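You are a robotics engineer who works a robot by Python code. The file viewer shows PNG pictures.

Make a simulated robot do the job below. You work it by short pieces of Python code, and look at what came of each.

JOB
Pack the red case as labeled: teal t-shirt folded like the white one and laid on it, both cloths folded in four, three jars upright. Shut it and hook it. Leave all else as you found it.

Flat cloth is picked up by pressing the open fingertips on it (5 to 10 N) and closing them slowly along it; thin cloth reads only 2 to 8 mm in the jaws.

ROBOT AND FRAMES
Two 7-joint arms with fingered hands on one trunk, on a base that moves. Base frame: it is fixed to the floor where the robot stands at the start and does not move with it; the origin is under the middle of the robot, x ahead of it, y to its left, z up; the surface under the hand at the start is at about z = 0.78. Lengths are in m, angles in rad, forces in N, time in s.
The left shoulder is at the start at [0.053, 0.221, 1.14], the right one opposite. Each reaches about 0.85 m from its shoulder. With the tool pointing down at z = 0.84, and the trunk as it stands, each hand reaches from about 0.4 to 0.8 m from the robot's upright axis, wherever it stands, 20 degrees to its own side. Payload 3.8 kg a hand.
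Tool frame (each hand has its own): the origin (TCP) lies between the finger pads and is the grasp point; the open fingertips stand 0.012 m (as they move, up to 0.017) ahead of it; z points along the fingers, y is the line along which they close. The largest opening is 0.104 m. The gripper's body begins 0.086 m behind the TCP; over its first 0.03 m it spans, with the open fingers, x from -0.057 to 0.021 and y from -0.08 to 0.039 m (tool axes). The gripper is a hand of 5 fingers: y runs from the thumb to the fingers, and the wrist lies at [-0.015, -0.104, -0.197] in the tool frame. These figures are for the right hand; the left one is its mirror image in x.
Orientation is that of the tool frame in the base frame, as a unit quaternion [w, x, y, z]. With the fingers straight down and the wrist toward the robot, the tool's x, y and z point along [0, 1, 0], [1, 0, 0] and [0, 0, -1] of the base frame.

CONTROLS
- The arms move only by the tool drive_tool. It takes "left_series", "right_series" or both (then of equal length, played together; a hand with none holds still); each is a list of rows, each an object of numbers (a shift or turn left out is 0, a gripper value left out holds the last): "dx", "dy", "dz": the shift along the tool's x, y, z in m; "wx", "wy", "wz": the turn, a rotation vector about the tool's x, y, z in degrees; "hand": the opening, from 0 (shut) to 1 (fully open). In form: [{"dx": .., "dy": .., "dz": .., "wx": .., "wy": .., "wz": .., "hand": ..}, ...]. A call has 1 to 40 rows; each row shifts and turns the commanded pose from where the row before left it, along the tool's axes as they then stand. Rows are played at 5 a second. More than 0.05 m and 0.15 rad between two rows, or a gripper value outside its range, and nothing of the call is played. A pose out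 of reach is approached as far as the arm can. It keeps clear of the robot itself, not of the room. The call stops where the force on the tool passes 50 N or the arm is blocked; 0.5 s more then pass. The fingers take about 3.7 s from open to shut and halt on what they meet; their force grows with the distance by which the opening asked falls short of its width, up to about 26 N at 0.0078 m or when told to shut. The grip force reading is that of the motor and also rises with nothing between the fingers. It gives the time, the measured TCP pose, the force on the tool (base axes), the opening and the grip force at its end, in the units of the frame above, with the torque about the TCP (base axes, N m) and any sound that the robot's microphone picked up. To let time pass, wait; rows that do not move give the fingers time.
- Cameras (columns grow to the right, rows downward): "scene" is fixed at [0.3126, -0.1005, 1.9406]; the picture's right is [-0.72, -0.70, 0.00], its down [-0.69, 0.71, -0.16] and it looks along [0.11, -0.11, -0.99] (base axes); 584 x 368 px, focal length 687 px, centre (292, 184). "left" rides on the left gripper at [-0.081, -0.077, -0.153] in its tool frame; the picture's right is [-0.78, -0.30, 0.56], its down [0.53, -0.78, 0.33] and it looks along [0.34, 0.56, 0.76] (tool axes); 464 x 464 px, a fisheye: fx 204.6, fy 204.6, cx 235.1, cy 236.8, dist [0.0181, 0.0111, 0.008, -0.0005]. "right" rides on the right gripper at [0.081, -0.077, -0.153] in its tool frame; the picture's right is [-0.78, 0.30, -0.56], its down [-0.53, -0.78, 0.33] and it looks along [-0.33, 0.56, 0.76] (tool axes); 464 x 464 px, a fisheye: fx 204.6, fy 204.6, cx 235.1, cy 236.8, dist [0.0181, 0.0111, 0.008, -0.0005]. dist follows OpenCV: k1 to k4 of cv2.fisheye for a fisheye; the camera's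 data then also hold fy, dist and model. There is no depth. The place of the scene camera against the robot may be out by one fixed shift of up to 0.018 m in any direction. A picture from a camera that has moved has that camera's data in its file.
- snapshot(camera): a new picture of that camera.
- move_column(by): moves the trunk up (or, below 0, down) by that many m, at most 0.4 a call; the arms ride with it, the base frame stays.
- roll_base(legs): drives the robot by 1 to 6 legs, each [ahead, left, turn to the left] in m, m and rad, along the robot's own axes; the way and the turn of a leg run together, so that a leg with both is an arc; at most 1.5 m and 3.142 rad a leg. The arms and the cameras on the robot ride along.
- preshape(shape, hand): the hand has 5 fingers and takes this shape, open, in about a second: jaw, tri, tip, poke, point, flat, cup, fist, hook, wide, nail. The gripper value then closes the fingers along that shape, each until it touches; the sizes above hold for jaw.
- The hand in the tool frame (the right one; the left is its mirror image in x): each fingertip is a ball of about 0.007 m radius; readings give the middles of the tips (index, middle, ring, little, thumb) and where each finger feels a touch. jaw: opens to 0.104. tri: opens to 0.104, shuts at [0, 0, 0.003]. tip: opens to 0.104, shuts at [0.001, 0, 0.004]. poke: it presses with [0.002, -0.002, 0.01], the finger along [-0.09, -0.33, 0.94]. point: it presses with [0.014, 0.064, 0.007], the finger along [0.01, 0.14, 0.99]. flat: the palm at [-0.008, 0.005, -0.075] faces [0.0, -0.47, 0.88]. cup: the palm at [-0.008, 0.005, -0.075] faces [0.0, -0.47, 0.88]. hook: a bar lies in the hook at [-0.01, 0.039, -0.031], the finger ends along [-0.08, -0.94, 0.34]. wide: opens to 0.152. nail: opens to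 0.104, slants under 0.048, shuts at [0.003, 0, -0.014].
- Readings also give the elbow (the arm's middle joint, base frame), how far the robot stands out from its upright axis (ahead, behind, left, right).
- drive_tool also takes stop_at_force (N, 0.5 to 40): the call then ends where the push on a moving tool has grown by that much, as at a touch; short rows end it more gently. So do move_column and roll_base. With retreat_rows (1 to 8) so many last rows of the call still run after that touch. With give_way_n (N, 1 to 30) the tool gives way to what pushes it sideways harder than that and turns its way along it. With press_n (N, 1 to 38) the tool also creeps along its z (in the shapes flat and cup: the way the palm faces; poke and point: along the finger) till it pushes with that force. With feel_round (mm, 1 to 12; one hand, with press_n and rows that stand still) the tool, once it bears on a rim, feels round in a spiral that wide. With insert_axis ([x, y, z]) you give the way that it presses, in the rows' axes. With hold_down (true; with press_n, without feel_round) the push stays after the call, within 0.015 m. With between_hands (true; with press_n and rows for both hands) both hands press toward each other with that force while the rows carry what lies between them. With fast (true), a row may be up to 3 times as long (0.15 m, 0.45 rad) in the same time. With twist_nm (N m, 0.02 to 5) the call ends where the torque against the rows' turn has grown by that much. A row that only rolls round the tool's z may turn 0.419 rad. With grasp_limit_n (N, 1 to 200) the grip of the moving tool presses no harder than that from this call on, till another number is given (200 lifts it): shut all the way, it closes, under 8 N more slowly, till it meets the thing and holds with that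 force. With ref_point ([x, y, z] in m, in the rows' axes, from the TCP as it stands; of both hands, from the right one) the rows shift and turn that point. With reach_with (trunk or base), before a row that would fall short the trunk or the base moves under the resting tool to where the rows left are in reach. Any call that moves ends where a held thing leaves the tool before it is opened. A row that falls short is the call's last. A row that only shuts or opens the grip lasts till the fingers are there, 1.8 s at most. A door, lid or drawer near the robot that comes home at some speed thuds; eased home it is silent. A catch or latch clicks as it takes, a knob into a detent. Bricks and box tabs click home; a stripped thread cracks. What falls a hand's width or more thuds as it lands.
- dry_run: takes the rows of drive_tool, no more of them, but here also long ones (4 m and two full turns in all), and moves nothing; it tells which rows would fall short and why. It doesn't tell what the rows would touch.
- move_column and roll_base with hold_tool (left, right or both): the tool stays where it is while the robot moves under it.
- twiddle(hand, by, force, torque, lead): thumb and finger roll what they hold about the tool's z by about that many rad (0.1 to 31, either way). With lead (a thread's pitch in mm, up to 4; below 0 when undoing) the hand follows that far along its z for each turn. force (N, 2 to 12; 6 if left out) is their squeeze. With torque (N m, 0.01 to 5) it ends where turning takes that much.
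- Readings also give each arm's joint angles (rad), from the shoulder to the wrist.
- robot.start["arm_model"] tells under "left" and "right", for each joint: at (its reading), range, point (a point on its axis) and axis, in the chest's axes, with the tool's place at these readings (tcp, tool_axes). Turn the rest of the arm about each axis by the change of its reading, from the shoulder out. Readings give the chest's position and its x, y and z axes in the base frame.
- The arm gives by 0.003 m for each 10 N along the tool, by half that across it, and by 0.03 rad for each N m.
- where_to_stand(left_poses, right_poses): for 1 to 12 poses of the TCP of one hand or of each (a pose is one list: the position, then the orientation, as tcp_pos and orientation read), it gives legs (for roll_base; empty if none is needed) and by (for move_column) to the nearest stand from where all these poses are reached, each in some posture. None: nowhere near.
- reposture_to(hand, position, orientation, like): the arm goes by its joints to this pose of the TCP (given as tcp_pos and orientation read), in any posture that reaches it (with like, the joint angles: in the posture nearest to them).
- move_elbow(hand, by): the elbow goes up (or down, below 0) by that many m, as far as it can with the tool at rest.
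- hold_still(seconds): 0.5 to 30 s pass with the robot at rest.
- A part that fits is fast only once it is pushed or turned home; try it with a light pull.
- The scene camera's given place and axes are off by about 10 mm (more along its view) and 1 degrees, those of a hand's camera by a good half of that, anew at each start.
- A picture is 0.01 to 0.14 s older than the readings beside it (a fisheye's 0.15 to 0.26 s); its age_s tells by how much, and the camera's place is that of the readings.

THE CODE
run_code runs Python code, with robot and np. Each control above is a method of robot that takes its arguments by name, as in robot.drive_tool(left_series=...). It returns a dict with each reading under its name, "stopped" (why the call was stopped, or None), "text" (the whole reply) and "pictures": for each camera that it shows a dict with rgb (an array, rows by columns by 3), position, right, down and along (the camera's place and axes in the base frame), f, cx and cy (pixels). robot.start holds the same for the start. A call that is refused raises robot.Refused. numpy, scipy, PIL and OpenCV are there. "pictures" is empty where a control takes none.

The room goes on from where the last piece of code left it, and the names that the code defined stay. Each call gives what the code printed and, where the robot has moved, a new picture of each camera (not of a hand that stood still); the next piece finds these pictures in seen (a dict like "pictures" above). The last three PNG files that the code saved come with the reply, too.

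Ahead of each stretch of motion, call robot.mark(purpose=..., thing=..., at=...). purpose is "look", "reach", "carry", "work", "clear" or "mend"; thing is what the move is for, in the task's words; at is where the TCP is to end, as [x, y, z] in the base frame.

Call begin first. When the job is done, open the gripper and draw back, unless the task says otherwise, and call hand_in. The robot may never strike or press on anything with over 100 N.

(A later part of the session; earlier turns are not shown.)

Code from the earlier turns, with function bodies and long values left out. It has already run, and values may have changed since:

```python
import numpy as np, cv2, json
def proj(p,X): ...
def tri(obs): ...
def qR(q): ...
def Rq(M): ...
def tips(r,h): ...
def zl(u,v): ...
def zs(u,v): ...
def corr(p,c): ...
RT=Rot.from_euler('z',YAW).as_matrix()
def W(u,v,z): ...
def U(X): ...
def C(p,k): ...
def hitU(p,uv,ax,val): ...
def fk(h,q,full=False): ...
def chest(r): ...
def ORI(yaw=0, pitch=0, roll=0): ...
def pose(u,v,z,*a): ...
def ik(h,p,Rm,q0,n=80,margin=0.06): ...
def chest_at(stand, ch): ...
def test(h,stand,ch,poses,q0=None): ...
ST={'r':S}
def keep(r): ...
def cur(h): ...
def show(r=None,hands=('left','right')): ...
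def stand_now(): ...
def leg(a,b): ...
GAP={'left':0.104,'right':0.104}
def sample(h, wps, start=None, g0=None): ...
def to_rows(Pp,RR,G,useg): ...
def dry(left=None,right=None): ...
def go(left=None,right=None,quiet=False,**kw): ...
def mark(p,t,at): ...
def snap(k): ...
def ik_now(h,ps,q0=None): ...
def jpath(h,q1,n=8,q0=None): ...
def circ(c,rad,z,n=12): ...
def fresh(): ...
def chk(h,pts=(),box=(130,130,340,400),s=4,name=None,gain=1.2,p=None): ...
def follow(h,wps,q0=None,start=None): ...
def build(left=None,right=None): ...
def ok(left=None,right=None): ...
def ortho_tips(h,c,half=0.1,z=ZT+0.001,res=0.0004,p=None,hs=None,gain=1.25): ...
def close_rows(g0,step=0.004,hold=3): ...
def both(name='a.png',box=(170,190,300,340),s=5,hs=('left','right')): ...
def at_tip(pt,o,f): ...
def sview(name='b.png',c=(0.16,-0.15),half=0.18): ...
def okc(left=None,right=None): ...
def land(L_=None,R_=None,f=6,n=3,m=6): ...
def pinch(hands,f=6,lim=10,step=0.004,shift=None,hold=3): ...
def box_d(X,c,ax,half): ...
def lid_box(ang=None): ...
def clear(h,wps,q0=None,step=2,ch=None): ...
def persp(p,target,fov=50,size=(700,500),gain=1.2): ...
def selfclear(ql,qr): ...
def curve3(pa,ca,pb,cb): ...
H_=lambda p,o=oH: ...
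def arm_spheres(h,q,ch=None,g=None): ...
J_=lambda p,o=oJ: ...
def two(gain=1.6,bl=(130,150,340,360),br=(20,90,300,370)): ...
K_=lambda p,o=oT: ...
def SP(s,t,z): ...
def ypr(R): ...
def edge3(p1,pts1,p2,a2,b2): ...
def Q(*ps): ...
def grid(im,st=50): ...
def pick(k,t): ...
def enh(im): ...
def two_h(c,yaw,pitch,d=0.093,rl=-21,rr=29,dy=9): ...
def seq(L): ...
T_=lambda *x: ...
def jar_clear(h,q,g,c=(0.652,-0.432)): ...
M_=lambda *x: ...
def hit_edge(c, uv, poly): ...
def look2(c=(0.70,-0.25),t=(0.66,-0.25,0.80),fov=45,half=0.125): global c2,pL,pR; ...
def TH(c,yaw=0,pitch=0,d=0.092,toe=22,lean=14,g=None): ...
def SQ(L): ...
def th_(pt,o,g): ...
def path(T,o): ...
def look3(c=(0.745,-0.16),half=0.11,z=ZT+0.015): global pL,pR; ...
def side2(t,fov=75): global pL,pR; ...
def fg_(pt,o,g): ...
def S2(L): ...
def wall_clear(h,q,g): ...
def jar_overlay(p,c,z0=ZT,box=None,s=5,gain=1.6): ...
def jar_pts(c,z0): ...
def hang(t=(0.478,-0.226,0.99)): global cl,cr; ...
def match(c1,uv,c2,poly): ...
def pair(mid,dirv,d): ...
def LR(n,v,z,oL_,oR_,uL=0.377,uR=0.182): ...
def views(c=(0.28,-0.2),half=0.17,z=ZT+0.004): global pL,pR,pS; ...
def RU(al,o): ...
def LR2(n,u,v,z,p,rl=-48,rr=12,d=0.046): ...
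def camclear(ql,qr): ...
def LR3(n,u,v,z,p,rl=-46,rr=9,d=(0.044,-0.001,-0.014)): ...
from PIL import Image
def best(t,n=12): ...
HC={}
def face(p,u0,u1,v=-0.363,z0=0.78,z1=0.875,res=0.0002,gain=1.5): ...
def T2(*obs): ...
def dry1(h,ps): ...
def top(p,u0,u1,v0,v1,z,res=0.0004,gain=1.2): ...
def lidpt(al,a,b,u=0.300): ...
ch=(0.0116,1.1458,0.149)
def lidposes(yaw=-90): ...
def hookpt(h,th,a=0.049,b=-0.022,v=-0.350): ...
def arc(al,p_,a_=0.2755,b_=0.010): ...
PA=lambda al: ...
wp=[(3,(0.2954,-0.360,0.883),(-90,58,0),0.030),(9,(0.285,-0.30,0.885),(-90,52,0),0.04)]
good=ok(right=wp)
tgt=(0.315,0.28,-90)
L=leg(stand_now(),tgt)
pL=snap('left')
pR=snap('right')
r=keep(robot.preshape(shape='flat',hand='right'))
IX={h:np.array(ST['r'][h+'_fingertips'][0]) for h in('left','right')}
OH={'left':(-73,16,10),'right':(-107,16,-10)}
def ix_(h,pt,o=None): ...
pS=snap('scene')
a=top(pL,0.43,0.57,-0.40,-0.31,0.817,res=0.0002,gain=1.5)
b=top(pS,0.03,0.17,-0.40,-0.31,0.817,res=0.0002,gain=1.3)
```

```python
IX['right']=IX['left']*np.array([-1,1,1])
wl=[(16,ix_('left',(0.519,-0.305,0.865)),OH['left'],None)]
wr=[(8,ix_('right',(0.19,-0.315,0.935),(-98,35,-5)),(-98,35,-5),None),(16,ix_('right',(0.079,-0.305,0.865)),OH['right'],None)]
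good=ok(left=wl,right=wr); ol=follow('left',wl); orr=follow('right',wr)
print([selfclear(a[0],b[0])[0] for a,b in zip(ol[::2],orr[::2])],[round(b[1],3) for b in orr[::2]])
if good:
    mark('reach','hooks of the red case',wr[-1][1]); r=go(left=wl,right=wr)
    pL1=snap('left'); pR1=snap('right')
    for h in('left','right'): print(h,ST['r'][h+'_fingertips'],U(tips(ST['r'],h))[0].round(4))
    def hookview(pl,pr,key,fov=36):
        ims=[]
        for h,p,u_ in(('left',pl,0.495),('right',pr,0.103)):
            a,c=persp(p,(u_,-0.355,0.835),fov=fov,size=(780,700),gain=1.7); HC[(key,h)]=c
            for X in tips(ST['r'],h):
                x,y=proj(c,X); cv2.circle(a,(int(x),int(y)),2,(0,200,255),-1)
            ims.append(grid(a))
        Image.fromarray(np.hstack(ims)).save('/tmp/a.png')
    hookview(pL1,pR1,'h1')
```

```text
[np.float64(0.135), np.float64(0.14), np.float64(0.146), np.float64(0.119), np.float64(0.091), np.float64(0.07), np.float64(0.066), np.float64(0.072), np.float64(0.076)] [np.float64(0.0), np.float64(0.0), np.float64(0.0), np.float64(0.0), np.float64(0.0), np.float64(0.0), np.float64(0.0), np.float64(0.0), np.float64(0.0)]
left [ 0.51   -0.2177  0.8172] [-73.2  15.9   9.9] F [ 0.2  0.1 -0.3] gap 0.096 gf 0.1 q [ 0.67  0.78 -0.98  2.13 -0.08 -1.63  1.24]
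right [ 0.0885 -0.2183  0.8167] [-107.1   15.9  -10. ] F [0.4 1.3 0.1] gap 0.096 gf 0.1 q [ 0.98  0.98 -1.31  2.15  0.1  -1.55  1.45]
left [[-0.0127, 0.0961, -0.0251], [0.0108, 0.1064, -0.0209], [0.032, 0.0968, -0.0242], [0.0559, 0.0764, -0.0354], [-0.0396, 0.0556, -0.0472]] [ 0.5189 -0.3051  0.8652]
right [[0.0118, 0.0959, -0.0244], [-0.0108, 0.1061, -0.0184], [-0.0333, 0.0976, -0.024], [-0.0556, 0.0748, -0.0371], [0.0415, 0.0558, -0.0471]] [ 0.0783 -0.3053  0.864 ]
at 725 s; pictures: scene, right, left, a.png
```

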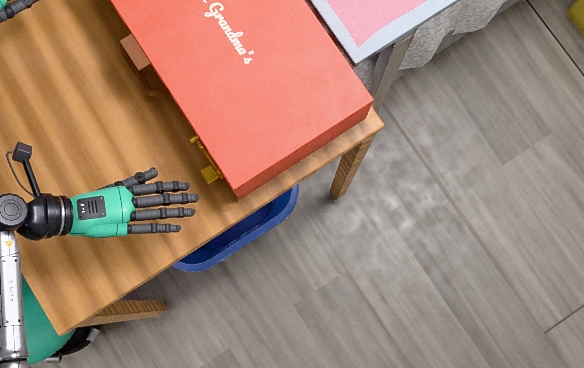

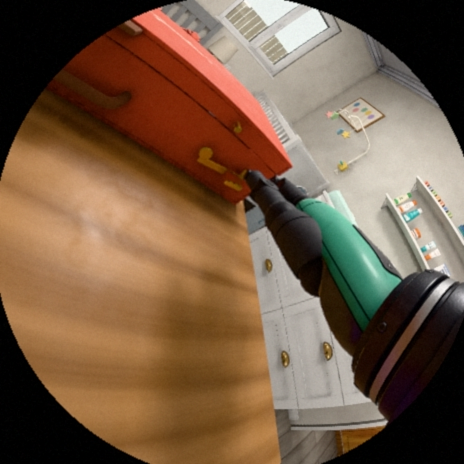

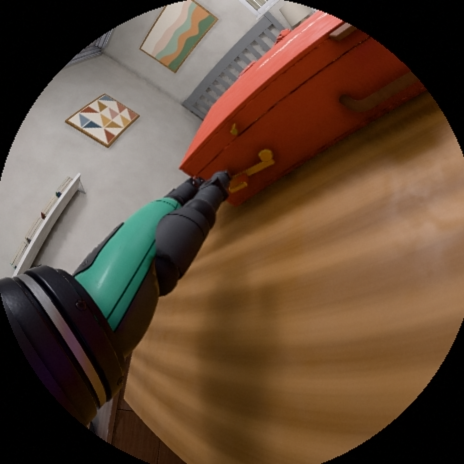

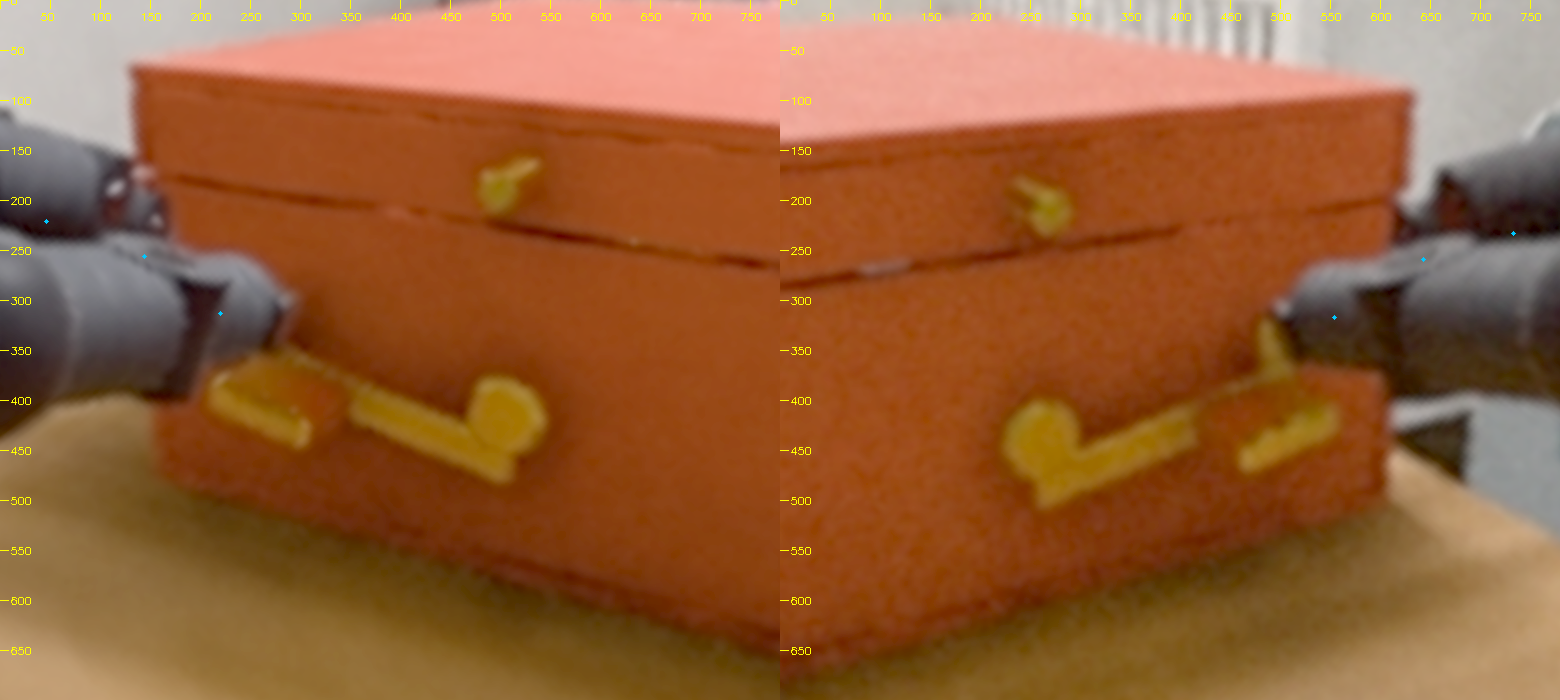

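```python
IX={h:np.array(ST['r'][h+'_fingertips'][0]) for h in('left','right')}
for h in('left','right'): print(h,((np.array(ST['r'][h+'_fingertips'])-IX[h])@(RT.T@ORI(*OH[h])).T).round(4))
print('pivot L',hitU(HC[('h1','left')],(508,417),1,-0.361).round(4),'R',hitU(HC[('h1','right')],(261,437),1,-0.361).round(4))
wl=[(8,ix_('left',(0.519,-0.313,0.801)),OH['left'],None)]
wr=[(8,ix_('right',(0.079,-0.313,0.801)),OH['right'],None)]
if ok(left=wl,right=wr):
    mark('reach','hooks of the red case',wr[-1][1]); r=go(left=wl,right=wr)
    pL2=snap('left'); pR2=snap('right'); pS=snap('scene')
    for h in('left','right'): print(h,U(tips(ST['r'],h)).round(4))
    hookview(pL2,pR2,'h2',40)
    a,c=persp(pL,(0.495,-0.355,0.835),fov=24,size=(780,600),gain=1.7); HC[('h0','left')]=c
    b,c=persp(pR,(0.103,-0.355,0.835),fov=24,size=(780,600),gain=1.7); HC[('h0','right')]=c
    Image.fromarray(np.hstack([grid(a),grid(b)])).save('/tmp/b.png')
    Image.fromarray(top(pS,0.0,0.17,-0.39,-0.26,0.81,res=0.0002,gain=1.3)).save('/tmp/c.png')
```

```text
left [[ 0.      0.      0.    ]
 [ 0.0257 -0.0025  0.0028]
 [ 0.0419  0.0141  0.0068]
 [ 0.0556  0.0432  0.0158]
 [-0.0418  0.0329  0.0053]]
right [[ 0.      0.      0.    ]
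 [-0.0253 -0.0031  0.0009]
 [-0.0424  0.0134  0.0076]
 [-0.0535  0.0445  0.0175]
 [ 0.0444  0.0317  0.0055]]
pivot L [ 0.4694 -0.361   0.8223] R [ 0.1312 -0.361   0.8185]
left [ 0.5097 -0.2251  0.7524] [-72.8  15.8  10.1] F [ 0.3 -0.  -0.3] gap 0.096 gf 0.0 q [ 0.63  0.74 -1.06  1.97 -0.17 -1.5   1.33]
right [ 0.0882 -0.2258  0.7533] [-107.    15.9   -9.9] F [ 0.6  0.9 -0.1] gap 0.096 gf 0.1 q [ 0.92  0.92 -1.39  1.99 -0.   -1.44  1.53]
left [[ 0.5191 -0.3126  0.8002]
 [ 0.5448 -0.315   0.803 ]
 [ 0.5609 -0.2984  0.8071]
 [ 0.5745 -0.2693  0.8162]
 [ 0.4772 -0.2799  0.8056]]
right [[ 0.0782 -0.3128  0.8008]
 [ 0.0529 -0.3159  0.8017]
 [ 0.0358 -0.2995  0.8084]
 [ 0.0247 -0.2684  0.8182]
 [ 0.1226 -0.2811  0.8063]]
at 727 s; pictures: scene, right, left, a.png, b.png, c.png
```

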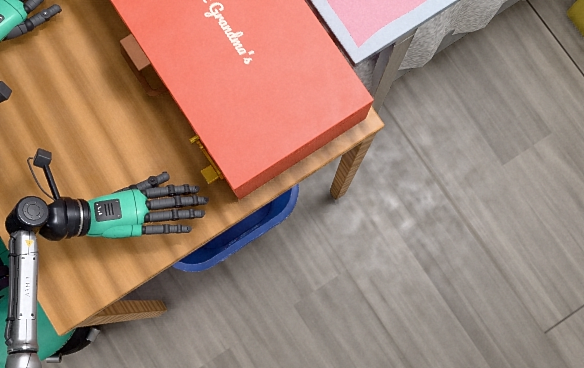

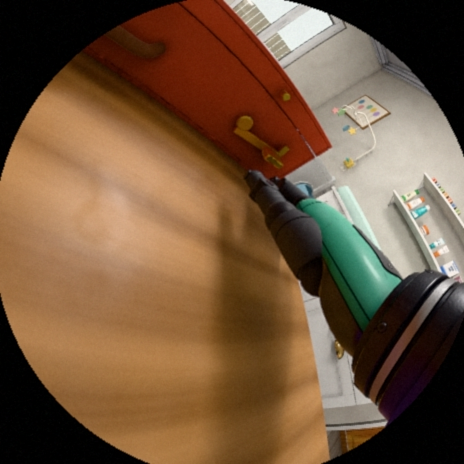

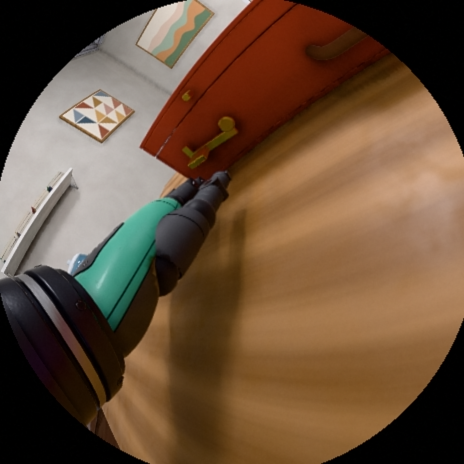

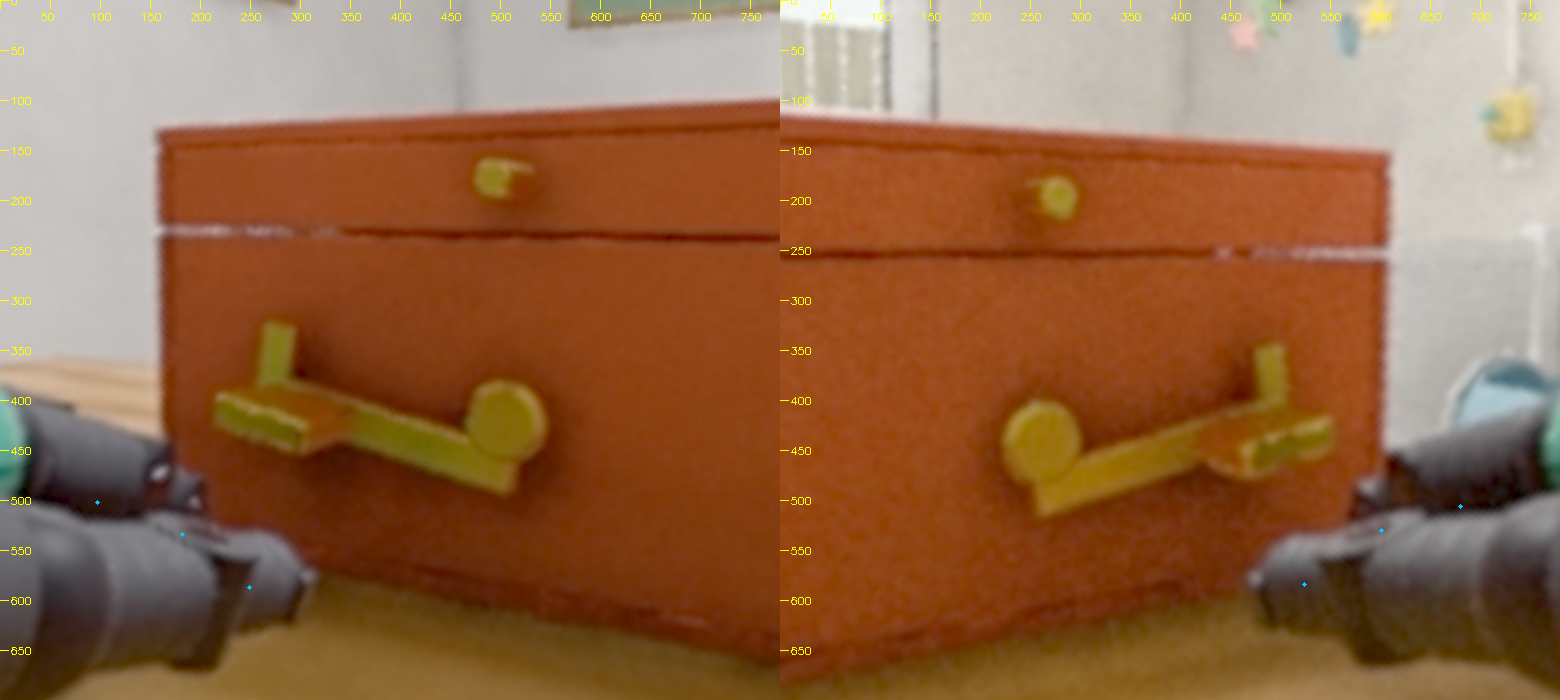

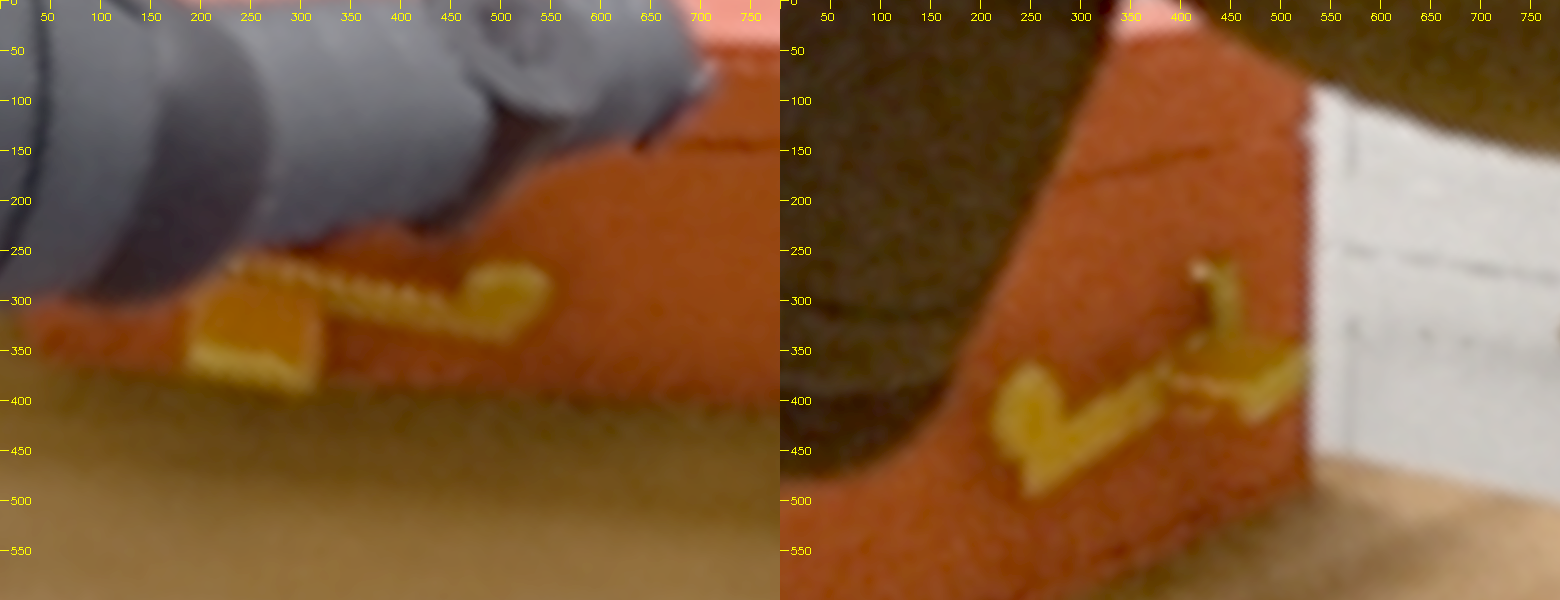

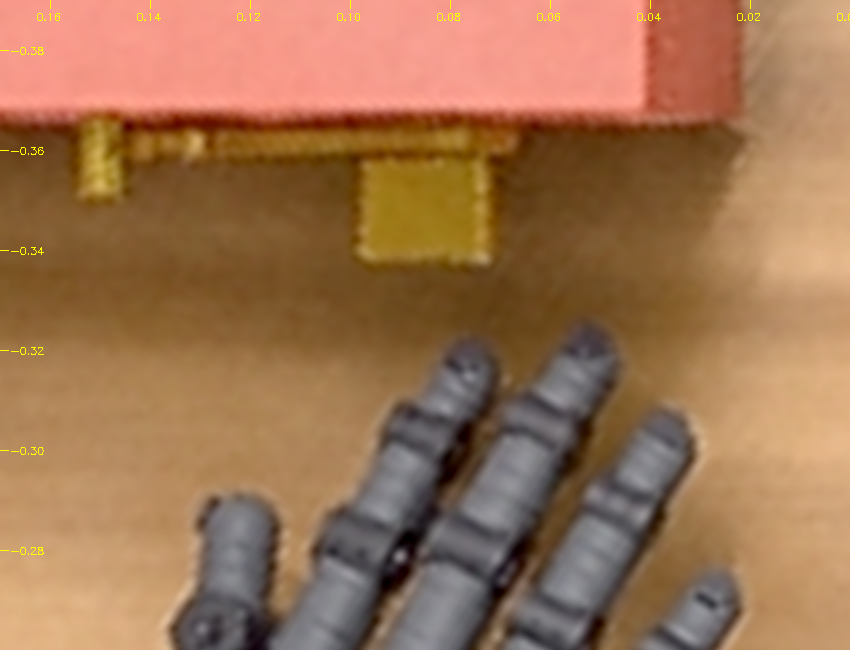

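```python
L0,L1,L2=[(k,'left') for k in('h0','h1','h2')]; R0_,R1_,R2_=[(k,'right') for k in('h0','h1','h2')]
print('LEFT pivot'); T2((L1,(508,417)),(L2,(506,422))); T2((L0,(505,296)),(L1,(508,417)),(L2,(506,422)))
print('tab inner-bottom'); T2((L1,(305,448)),(L2,(300,455))); T2((L0,(303,396)),(L1,(305,448)),(L2,(300,455)))
print('tab outer-bottom'); T2((L1,(208,405)),(L2,(214,422))); T2((L0,(186,371)),(L1,(208,405)),(L2,(214,422)))
print('peg'); T2((L1,(497,192)),(L2,(492,177)))
print('RIGHT pivot'); T2((R1_,(261,437)),(R2_,(262,443))); T2((R0_,(252,412)),(R1_,(261,437)),(R2_,(262,443)))
print('tab inner-bottom'); T2((R1_,(464,474)),(R2_,(470,479))); T2((R0_,(474,420)),(R1_,(464,474)),(R2_,(470,479)))
print('tab outer-bottom'); T2((R1_,(558,432)),(R2_,(554,446)))
print('peg'); T2((R1_,(270,213)),(R2_,(279,197)))
for v in(-0.355,-0.36,-0.365): print(v,'pivL',hitU(HC[L2],(506,422),1,v).round(4),'pivR',hitU(HC[R2_],(262,443),1,v).round(4))
for v in(-0.335,-0.34,-0.345): print(v,'tabL',hitU(HC[L2],(300,455),1,v).round(4),hitU(HC[L2],(214,422),1,v).round(4),'tabR',hitU(HC[R2_],(470,479),1,v).round(4),hitU(HC[R2_],(554,446),1,v).round(4))
print('case foot L',[hitU(HC[L2],uv,2,0.7773).round(4) for uv in[(450,598),(750,660)]],'R',[hitU(HC[R2_],uv,2,0.7773).round(4) for uv in[(50,668),(400,600)]])
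```

```text
LEFT pivot
[ 0.4727 -0.3685  0.8187] [[-0.5, 0.0], [0.5, -0.0]]
[ 0.4731 -0.3703  0.8184] [[-2.8, 2.3], [1.0, -1.7], [2.0, 0.2]]
tab inner-bottom
[ 0.5128 -0.3465  0.8111] [[-2.9, 0.4], [2.8, -0.4]]
[ 0.5126 -0.3469  0.8112] [[-3.1, 2.8], [-1.2, -0.5], [4.6, -1.0]]
tab outer-bottom
[ 0.5388 -0.3471  0.8162] [[0.5, -0.1], [-0.5, 0.1]]
[ 0.5367 -0.3459  0.8172] [[-7.7, 6.6], [4.8, -0.6], [3.4, -2.6]]
peg
[ 0.471  -0.3553  0.8723] [[0.8, -0.0], [-0.8, 0.1]]
RIGHT pivot
[ 0.1273 -0.3703  0.814 ] [[-0.0, -0.0], [0.0, 0.0]]
[ 0.1279 -0.3686  0.8149] [[-0.4, 4.0], [0.3, -0.7], [0.4, -2.7]]
tab inner-bottom
[ 0.0894 -0.3445  0.8065] [[3.0, 0.4], [-3.0, -0.3]]
[ 0.0896 -0.3441  0.8077] [[1.0, 9.4], [3.1, -3.5], [-3.0, -5.1]]
tab outer-bottom
[ 0.0648 -0.3443  0.8113] [[-0.3, -0.0], [0.3, 0.0]]
peg
[ 0.1292 -0.3561  0.8681] [[1.1, 0.0], [-1.1, -0.1]]
-0.355 pivL [ 0.4669 -0.355   0.8213] pivR [ 0.134  -0.355   0.8173]
-0.36 pivL [ 0.4691 -0.36    0.8203] pivR [ 0.1318 -0.36    0.8162]
-0.365 pivL [ 0.4713 -0.365   0.8194] pivR [ 0.1296 -0.365   0.8151]
-0.335 tabL [ 0.5056 -0.335   0.8138] [ 0.5288 -0.335   0.8189] tabR [ 0.0952 -0.335   0.809 ] [ 0.0726 -0.335   0.8138]
-0.34 tabL [ 0.5091 -0.34    0.8126] [ 0.5328 -0.34    0.8178] tabR [ 0.0917 -0.34    0.8076] [ 0.0685 -0.34    0.8125]
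-0.345 tabL [ 0.5125 -0.345   0.8113] [ 0.5369 -0.345   0.8167] tabR [ 0.0882 -0.345   0.8062] [ 0.0643 -0.345   0.8112]
case foot L [array([ 0.4844, -0.3643,  0.7773]), array([ 0.417 , -0.3613,  0.7773])] R [array([ 0.1781, -0.3571,  0.7773]), array([ 0.1001, -0.3554,  0.7773])]
at 727 s; pictures: none, as the robot has not moved
```

```python
PV={'left':(0.471,0.8195,-0.353),'right':(0.1295,0.815,-0.350)}
def hookpt(h,th,a=0.050,b=-0.022,v=None):
    s=-1 if h=='right' else 1; pu,pz,pv=PV[h]; t=np.radians(th)
    return np.array([pu+s*(a*np.cos(t)-b*np.sin(t)),pv if v is None else v,pz+a*np.sin(t)+b*np.cos(t)])
print(hookpt('left',3),hookpt('right',3))
w={h:[(3,ix_(h,hookpt(h,3,v=-0.325)),OH[h],None),(9,ix_(h,hookpt(h,3)),OH[h],None)] for h in PV}
if ok(**w):
    mark('reach','hooks of the red case',w['right'][-1][1]); r=go(**w,stop_at_force=4)
    pL=snap('left'); pR=snap('right'); pS=snap('scene')
    for h in('left','right'): print(h,U(tips(ST['r'],h))[:2].round(4))
    hookview(pL,pR,'h3',42)
    Image.fromarray(top(pS,0.0,0.17,-0.39,-0.26,0.81,res=0.0002,gain=1.3)).save('/tmp/c.png')
```

```text
[ 0.5221 -0.353   0.8001] [ 0.0784 -0.35    0.7956]
left [ 0.5134 -0.266   0.7524] [-73.2  16.2   9.7] F [ 0.3  0.4 -0.8] gap 0.096 gf 0.1 q [ 0.68  0.69 -1.03  1.84 -0.14 -1.42  1.28]
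right [ 0.088  -0.2633  0.7485] [-106.9   16.3  -10.2] F [ 0.3  2.1 -0.8] gap 0.096 gf 0.0 q [ 0.95  0.84 -1.36  1.85  0.01 -1.38  1.49]
  | left_touch: [[-0.0134, 0.0844, -0.0461], -, -, -, -]
  | right_touch: [[0.013, 0.0846, -0.046], -, -, -, -]
left [[ 0.5242 -0.3534  0.8003]
 [ 0.549  -0.3558  0.8034]]
right [[ 0.0782 -0.3501  0.7964]
 [ 0.0529 -0.3532  0.7974]]
at 729 s; pictures: scene, right, left, a.png, c.png
```

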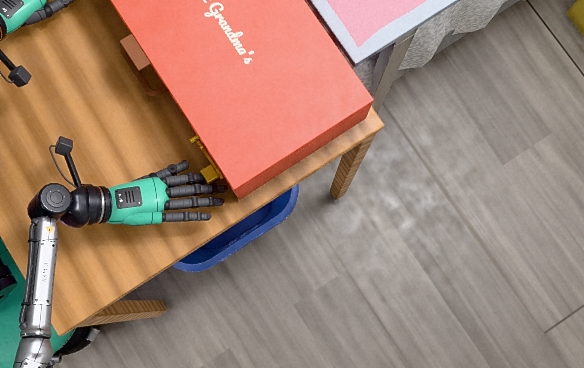

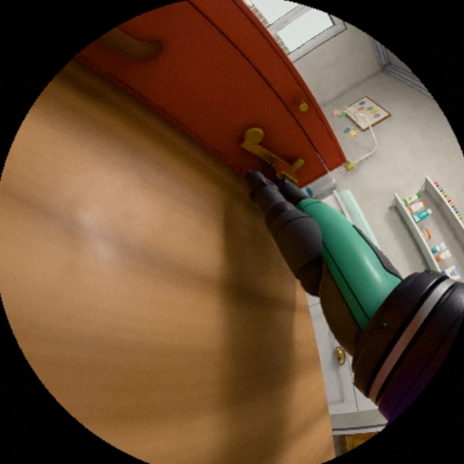

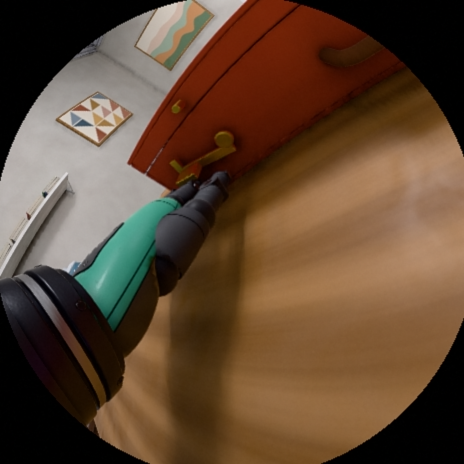

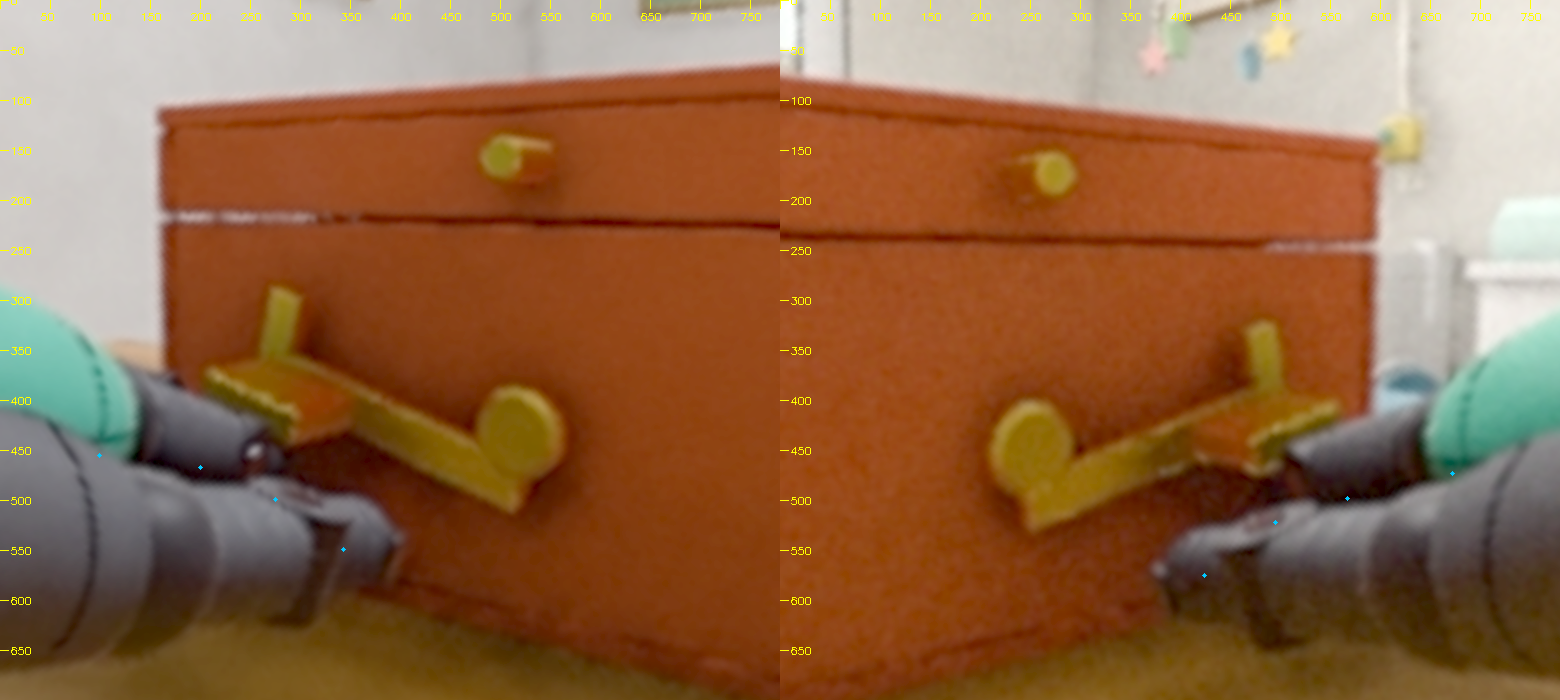

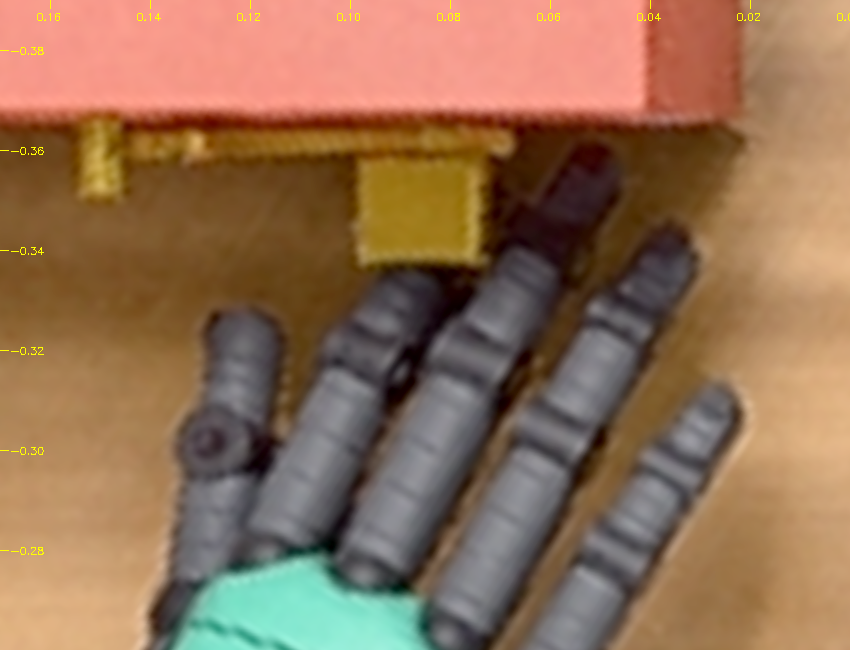

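```python
def push(h,th,a=0.046,b=-0.0215):
    s=-1 if h=='right' else 1
    return hookpt(h,th,a,b)+np.array([s*0.0085,0,-0.009])
w={h:[(n,ix_(h,push(h,th,a)),OH[h],None) for n,th,a in[(3,24,0.043),(6,39,0.045),(9,54,0.046),(13,68,0.046)]] for h in PV}
print([push('right',t).round(4) for t in(13,24,68,90)])
if ok(**w):
    mark('work','hooks of the red case',w['right'][-1][1]); r=go(**w,stop_at_force=7)
    pL=snap('left'); pR=snap('right'); pS=snap('scene')
    for h in('left','right'): print(h,U(tips(ST['r'],h))[:2].round(4))
    hookview(pL,pR,'h4',42)
    Image.fromarray(top(pS,0.0,0.17,-0.39,-0.26,0.85,res=0.0002,gain=1.3)).save('/tmp/c.png')
```

```text
[array([ 0.0713, -0.35  ,  0.7954]), array([ 0.0702, -0.35  ,  0.8051]), array([ 0.0838, -0.35  ,  0.8406]), array([ 0.0995, -0.35  ,  0.852 ])]
left [ 0.5076 -0.2661  0.7972] [-72.9  16.   10.3] F [ 0.4  0.5 -0.7] gap 0.0 gf 0.1 q [ 0.74  0.69 -1.    1.92 -0.07 -1.53  1.23]
right [ 0.0943 -0.2631  0.7932] [-107.    15.8  -10. ] F [ 0.2  0.9 -0.4] gap 0.0 gf 0.0 q [ 1.01  0.87 -1.33  1.95  0.1  -1.46  1.44]
  | left_touch: [[-0.0174, 0.0827, -0.0443], -, -, -, -]
left [[ 0.518  -0.3523  0.845 ]
 [ 0.5429 -0.3551  0.8468]]
right [[ 0.084  -0.349   0.8393]
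 [ 0.059  -0.3534  0.8414]]
at 732 s; pictures: scene, right, left, a.png, c.png
```

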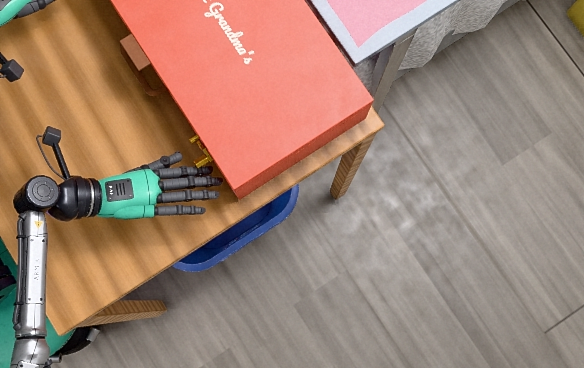

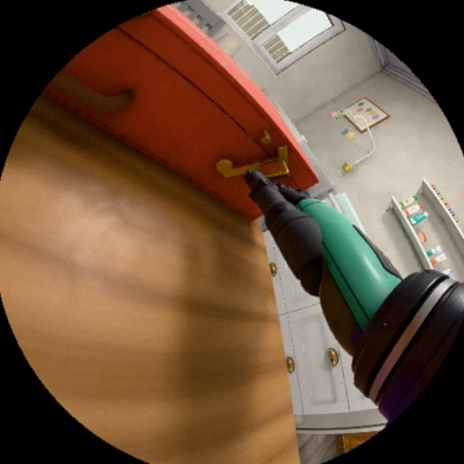

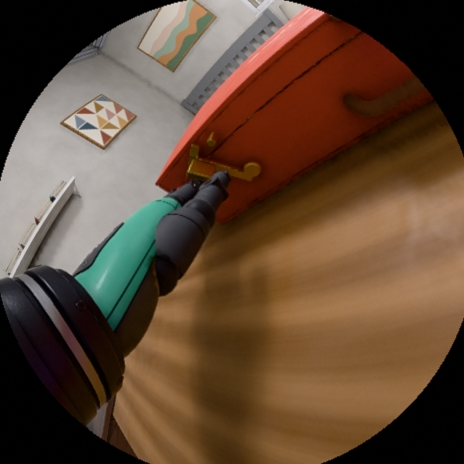

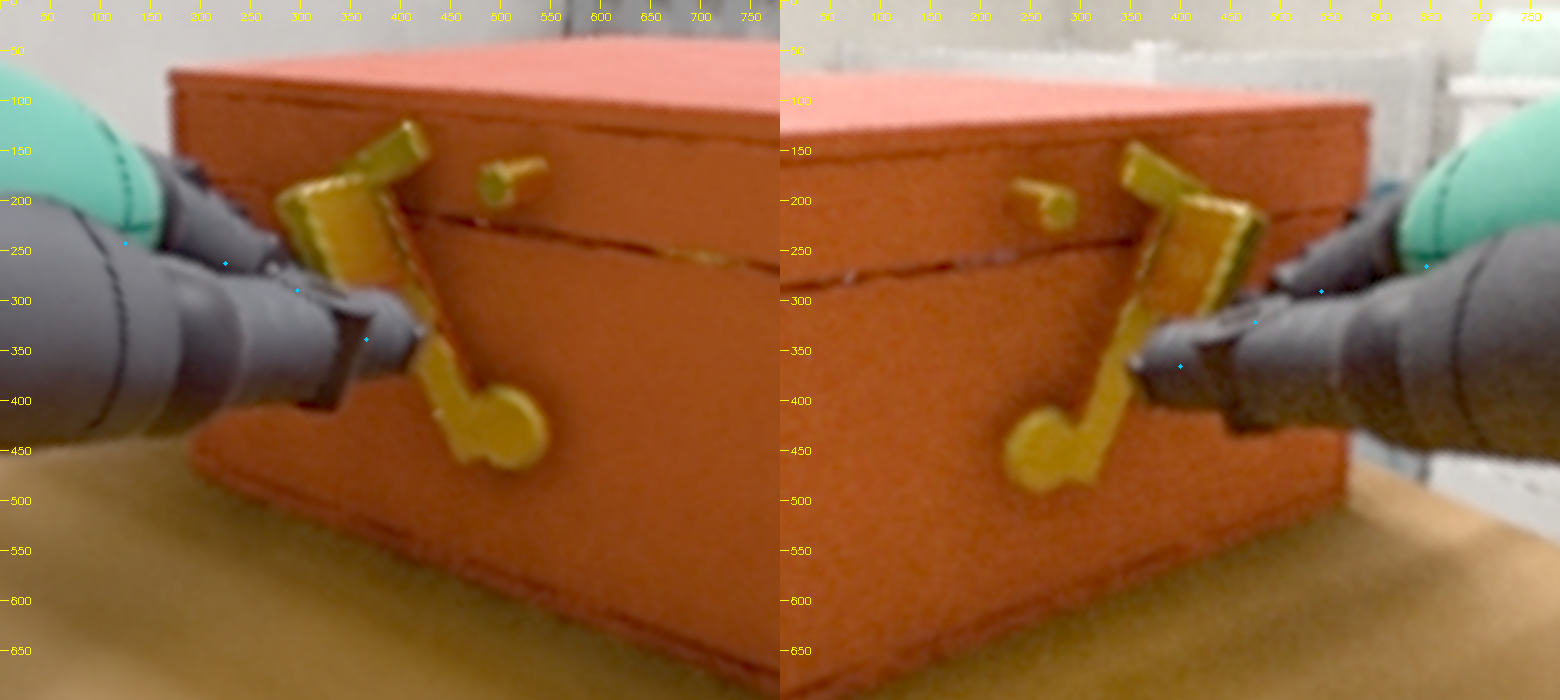

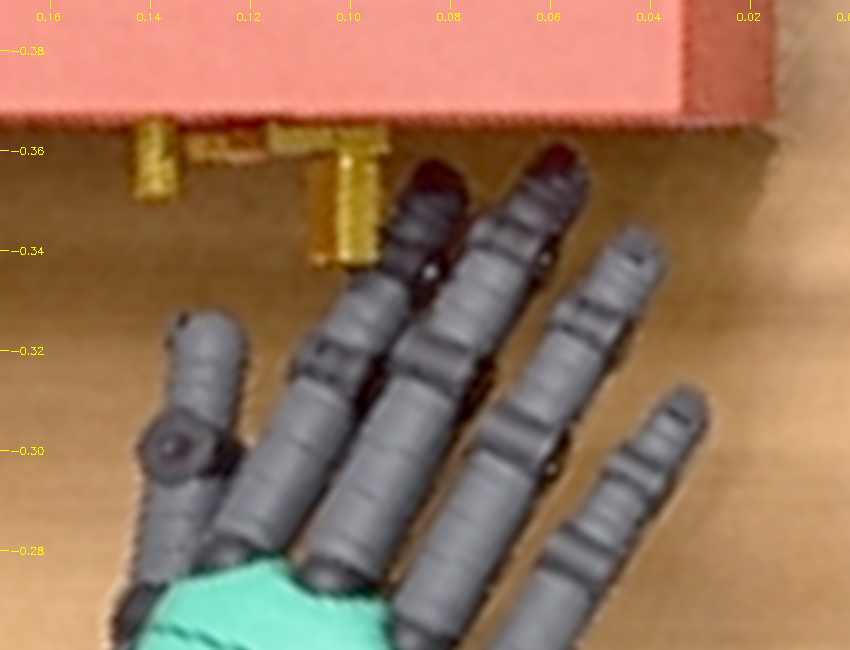

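```python
w={h:[(n,ix_(h,push(h,th,a)),OH[h],None) for n,th,a in[(3,77,0.0475),(6,86,0.048),(9,93,0.048),(13,99,0.048)]] for h in PV}
if ok(**w):
    mark('work','hooks of the red case',w['right'][-1][1]); r=go(**w,stop_at_force=4.5)
    print([l for l in r['text'].split('\n') if 'sound' in l or 'click' in l])
    pL=snap('left'); pR=snap('right'); pS=snap('scene')
    for h in('left','right'): print(h,U(tips(ST['r'],h))[:2].round(4))
    hookview(pL,pR,'h5',42)
    Image.fromarray(top(pS,0.0,0.17,-0.39,-0.26,0.86,res=0.0002,gain=1.3)).save('/tmp/c.png')
```

```text
left [ 0.4852 -0.265   0.8121] [-72.4  16.2   9.8] F [ 3.1  1.3 -1.3] gap 0.096 gf 0.1 q [ 0.76  0.63 -1.01  1.93 -0.09 -1.6   1.21]
right [ 0.1167 -0.2628  0.8094] [-107.5   15.9   -9.8] F [-2.5  1.5  0.6] gap 0.096 gf 0.1 q [ 1.03  0.81 -1.31  1.96  0.11 -1.54  1.42]
  | left_touch: [[-0.017, 0.0845, -0.0407], -, -, -, -]
  | right_touch: [[0.0163, 0.0843, -0.0399], -, -, -, -]
[]
left [[ 0.4974 -0.3508  0.8594]
 [ 0.5215 -0.3536  0.8618]]
right [[ 0.1044 -0.3498  0.8572]
 [ 0.0805 -0.3526  0.8578]]
at 736 s; pictures: scene, right, left, a.png, c.png
```

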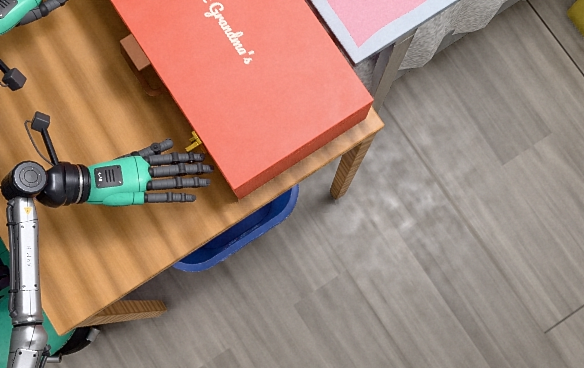

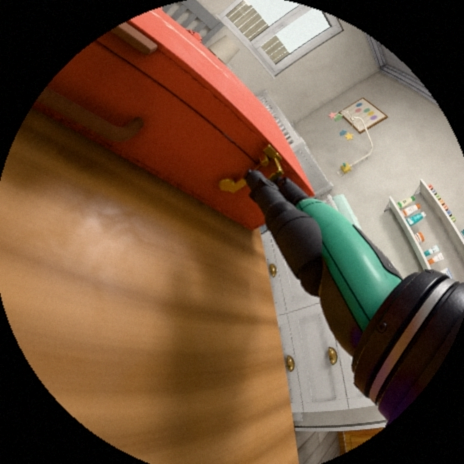

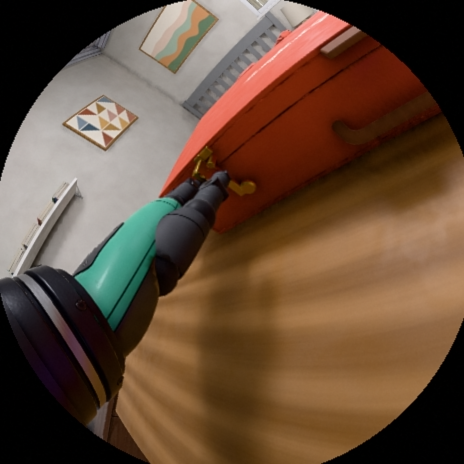

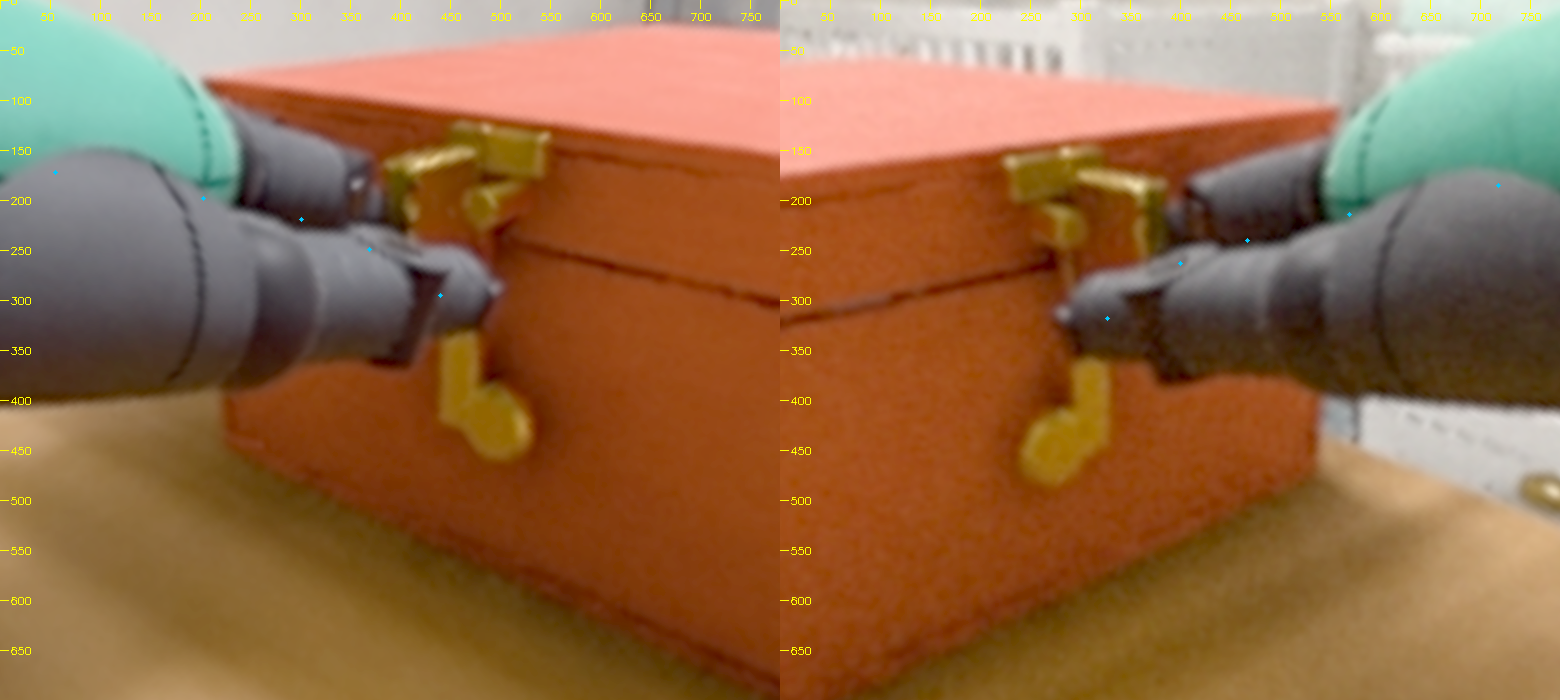

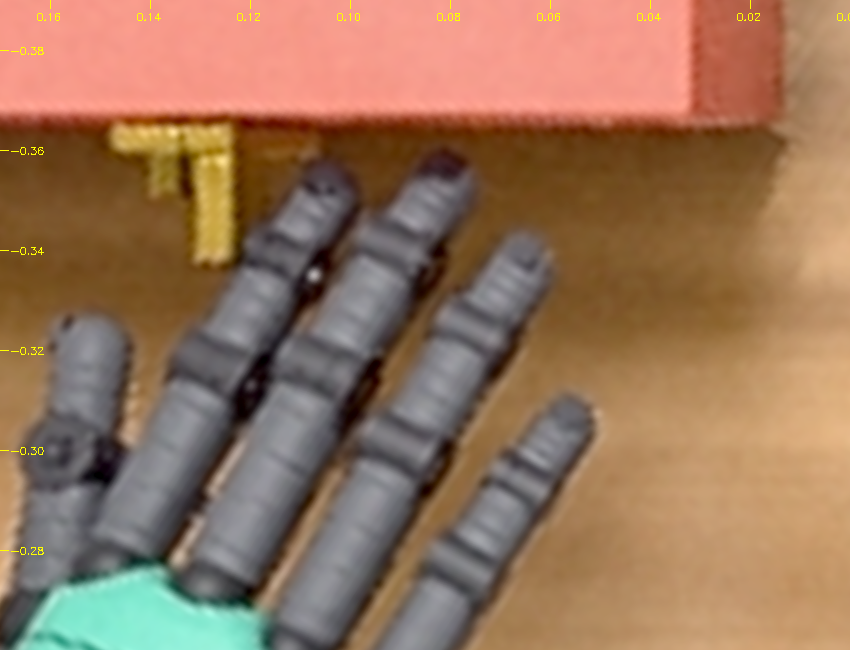

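```python
w={}
for h,s in(('left',1),('right',-1)):
    t0=U(tips(ST['r'],h))[0]
    w[h]=[(3,ix_(h,t0+[s*0.006,0.002,0]),OH[h],None),(7,ix_(h,t0+[s*0.012,0.035,0.008]),OH[h],None),(12,ix_(h,t0+[s*0.04,0.075,0.03]),OH[h],None)]
good=ok(**w); ol=follow('left',w['left']); orr=follow('right',w['right']); print([float(selfclear(a[0],b[0])[0]) for a,b in zip(ol[::3],orr[::3])],ol[-1][0].round(2),orr[-1][0].round(2))
if good:
    mark('clear','hooks of the red case',w['right'][-1][1]); r=go(**w)
    pL=snap('left'); pR=snap('right'); pS=snap('scene')
    hookview(pL,pR,'h6',30)
    Image.fromarray(np.hstack([face(pL,0.43,0.52,v=-0.365,z0=0.79,z1=0.895,res=0.00015),face(pR,0.08,0.17,v=-0.363,z0=0.79,z1=0.895,res=0.00015)])).save('/tmp/b.png')
```

```text
[0.022, 0.04, 0.048, 0.075, 0.108] [ 0.63  0.9  -0.94  2.28 -0.03 -1.68  1.26] [ 0.97  1.1  -1.29  2.3   0.13 -1.59  1.47]
left [ 0.5282 -0.1893  0.842 ] [-73.5  15.8  10.1] F [ 0.  -0.1  0. ] gap 0.096 gf 0.1 q [ 0.64  0.9  -0.94  2.29 -0.02 -1.67  1.25]
right [ 0.0747 -0.1881  0.8395] [-106.9   16.4   -9.9] F [ 0.5  1.4 -0.6] gap 0.096 gf 0.0 q [ 0.98  1.1  -1.3   2.31  0.12 -1.58  1.47]
at 738 s; pictures: scene, right, left, a.png, b.png
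```

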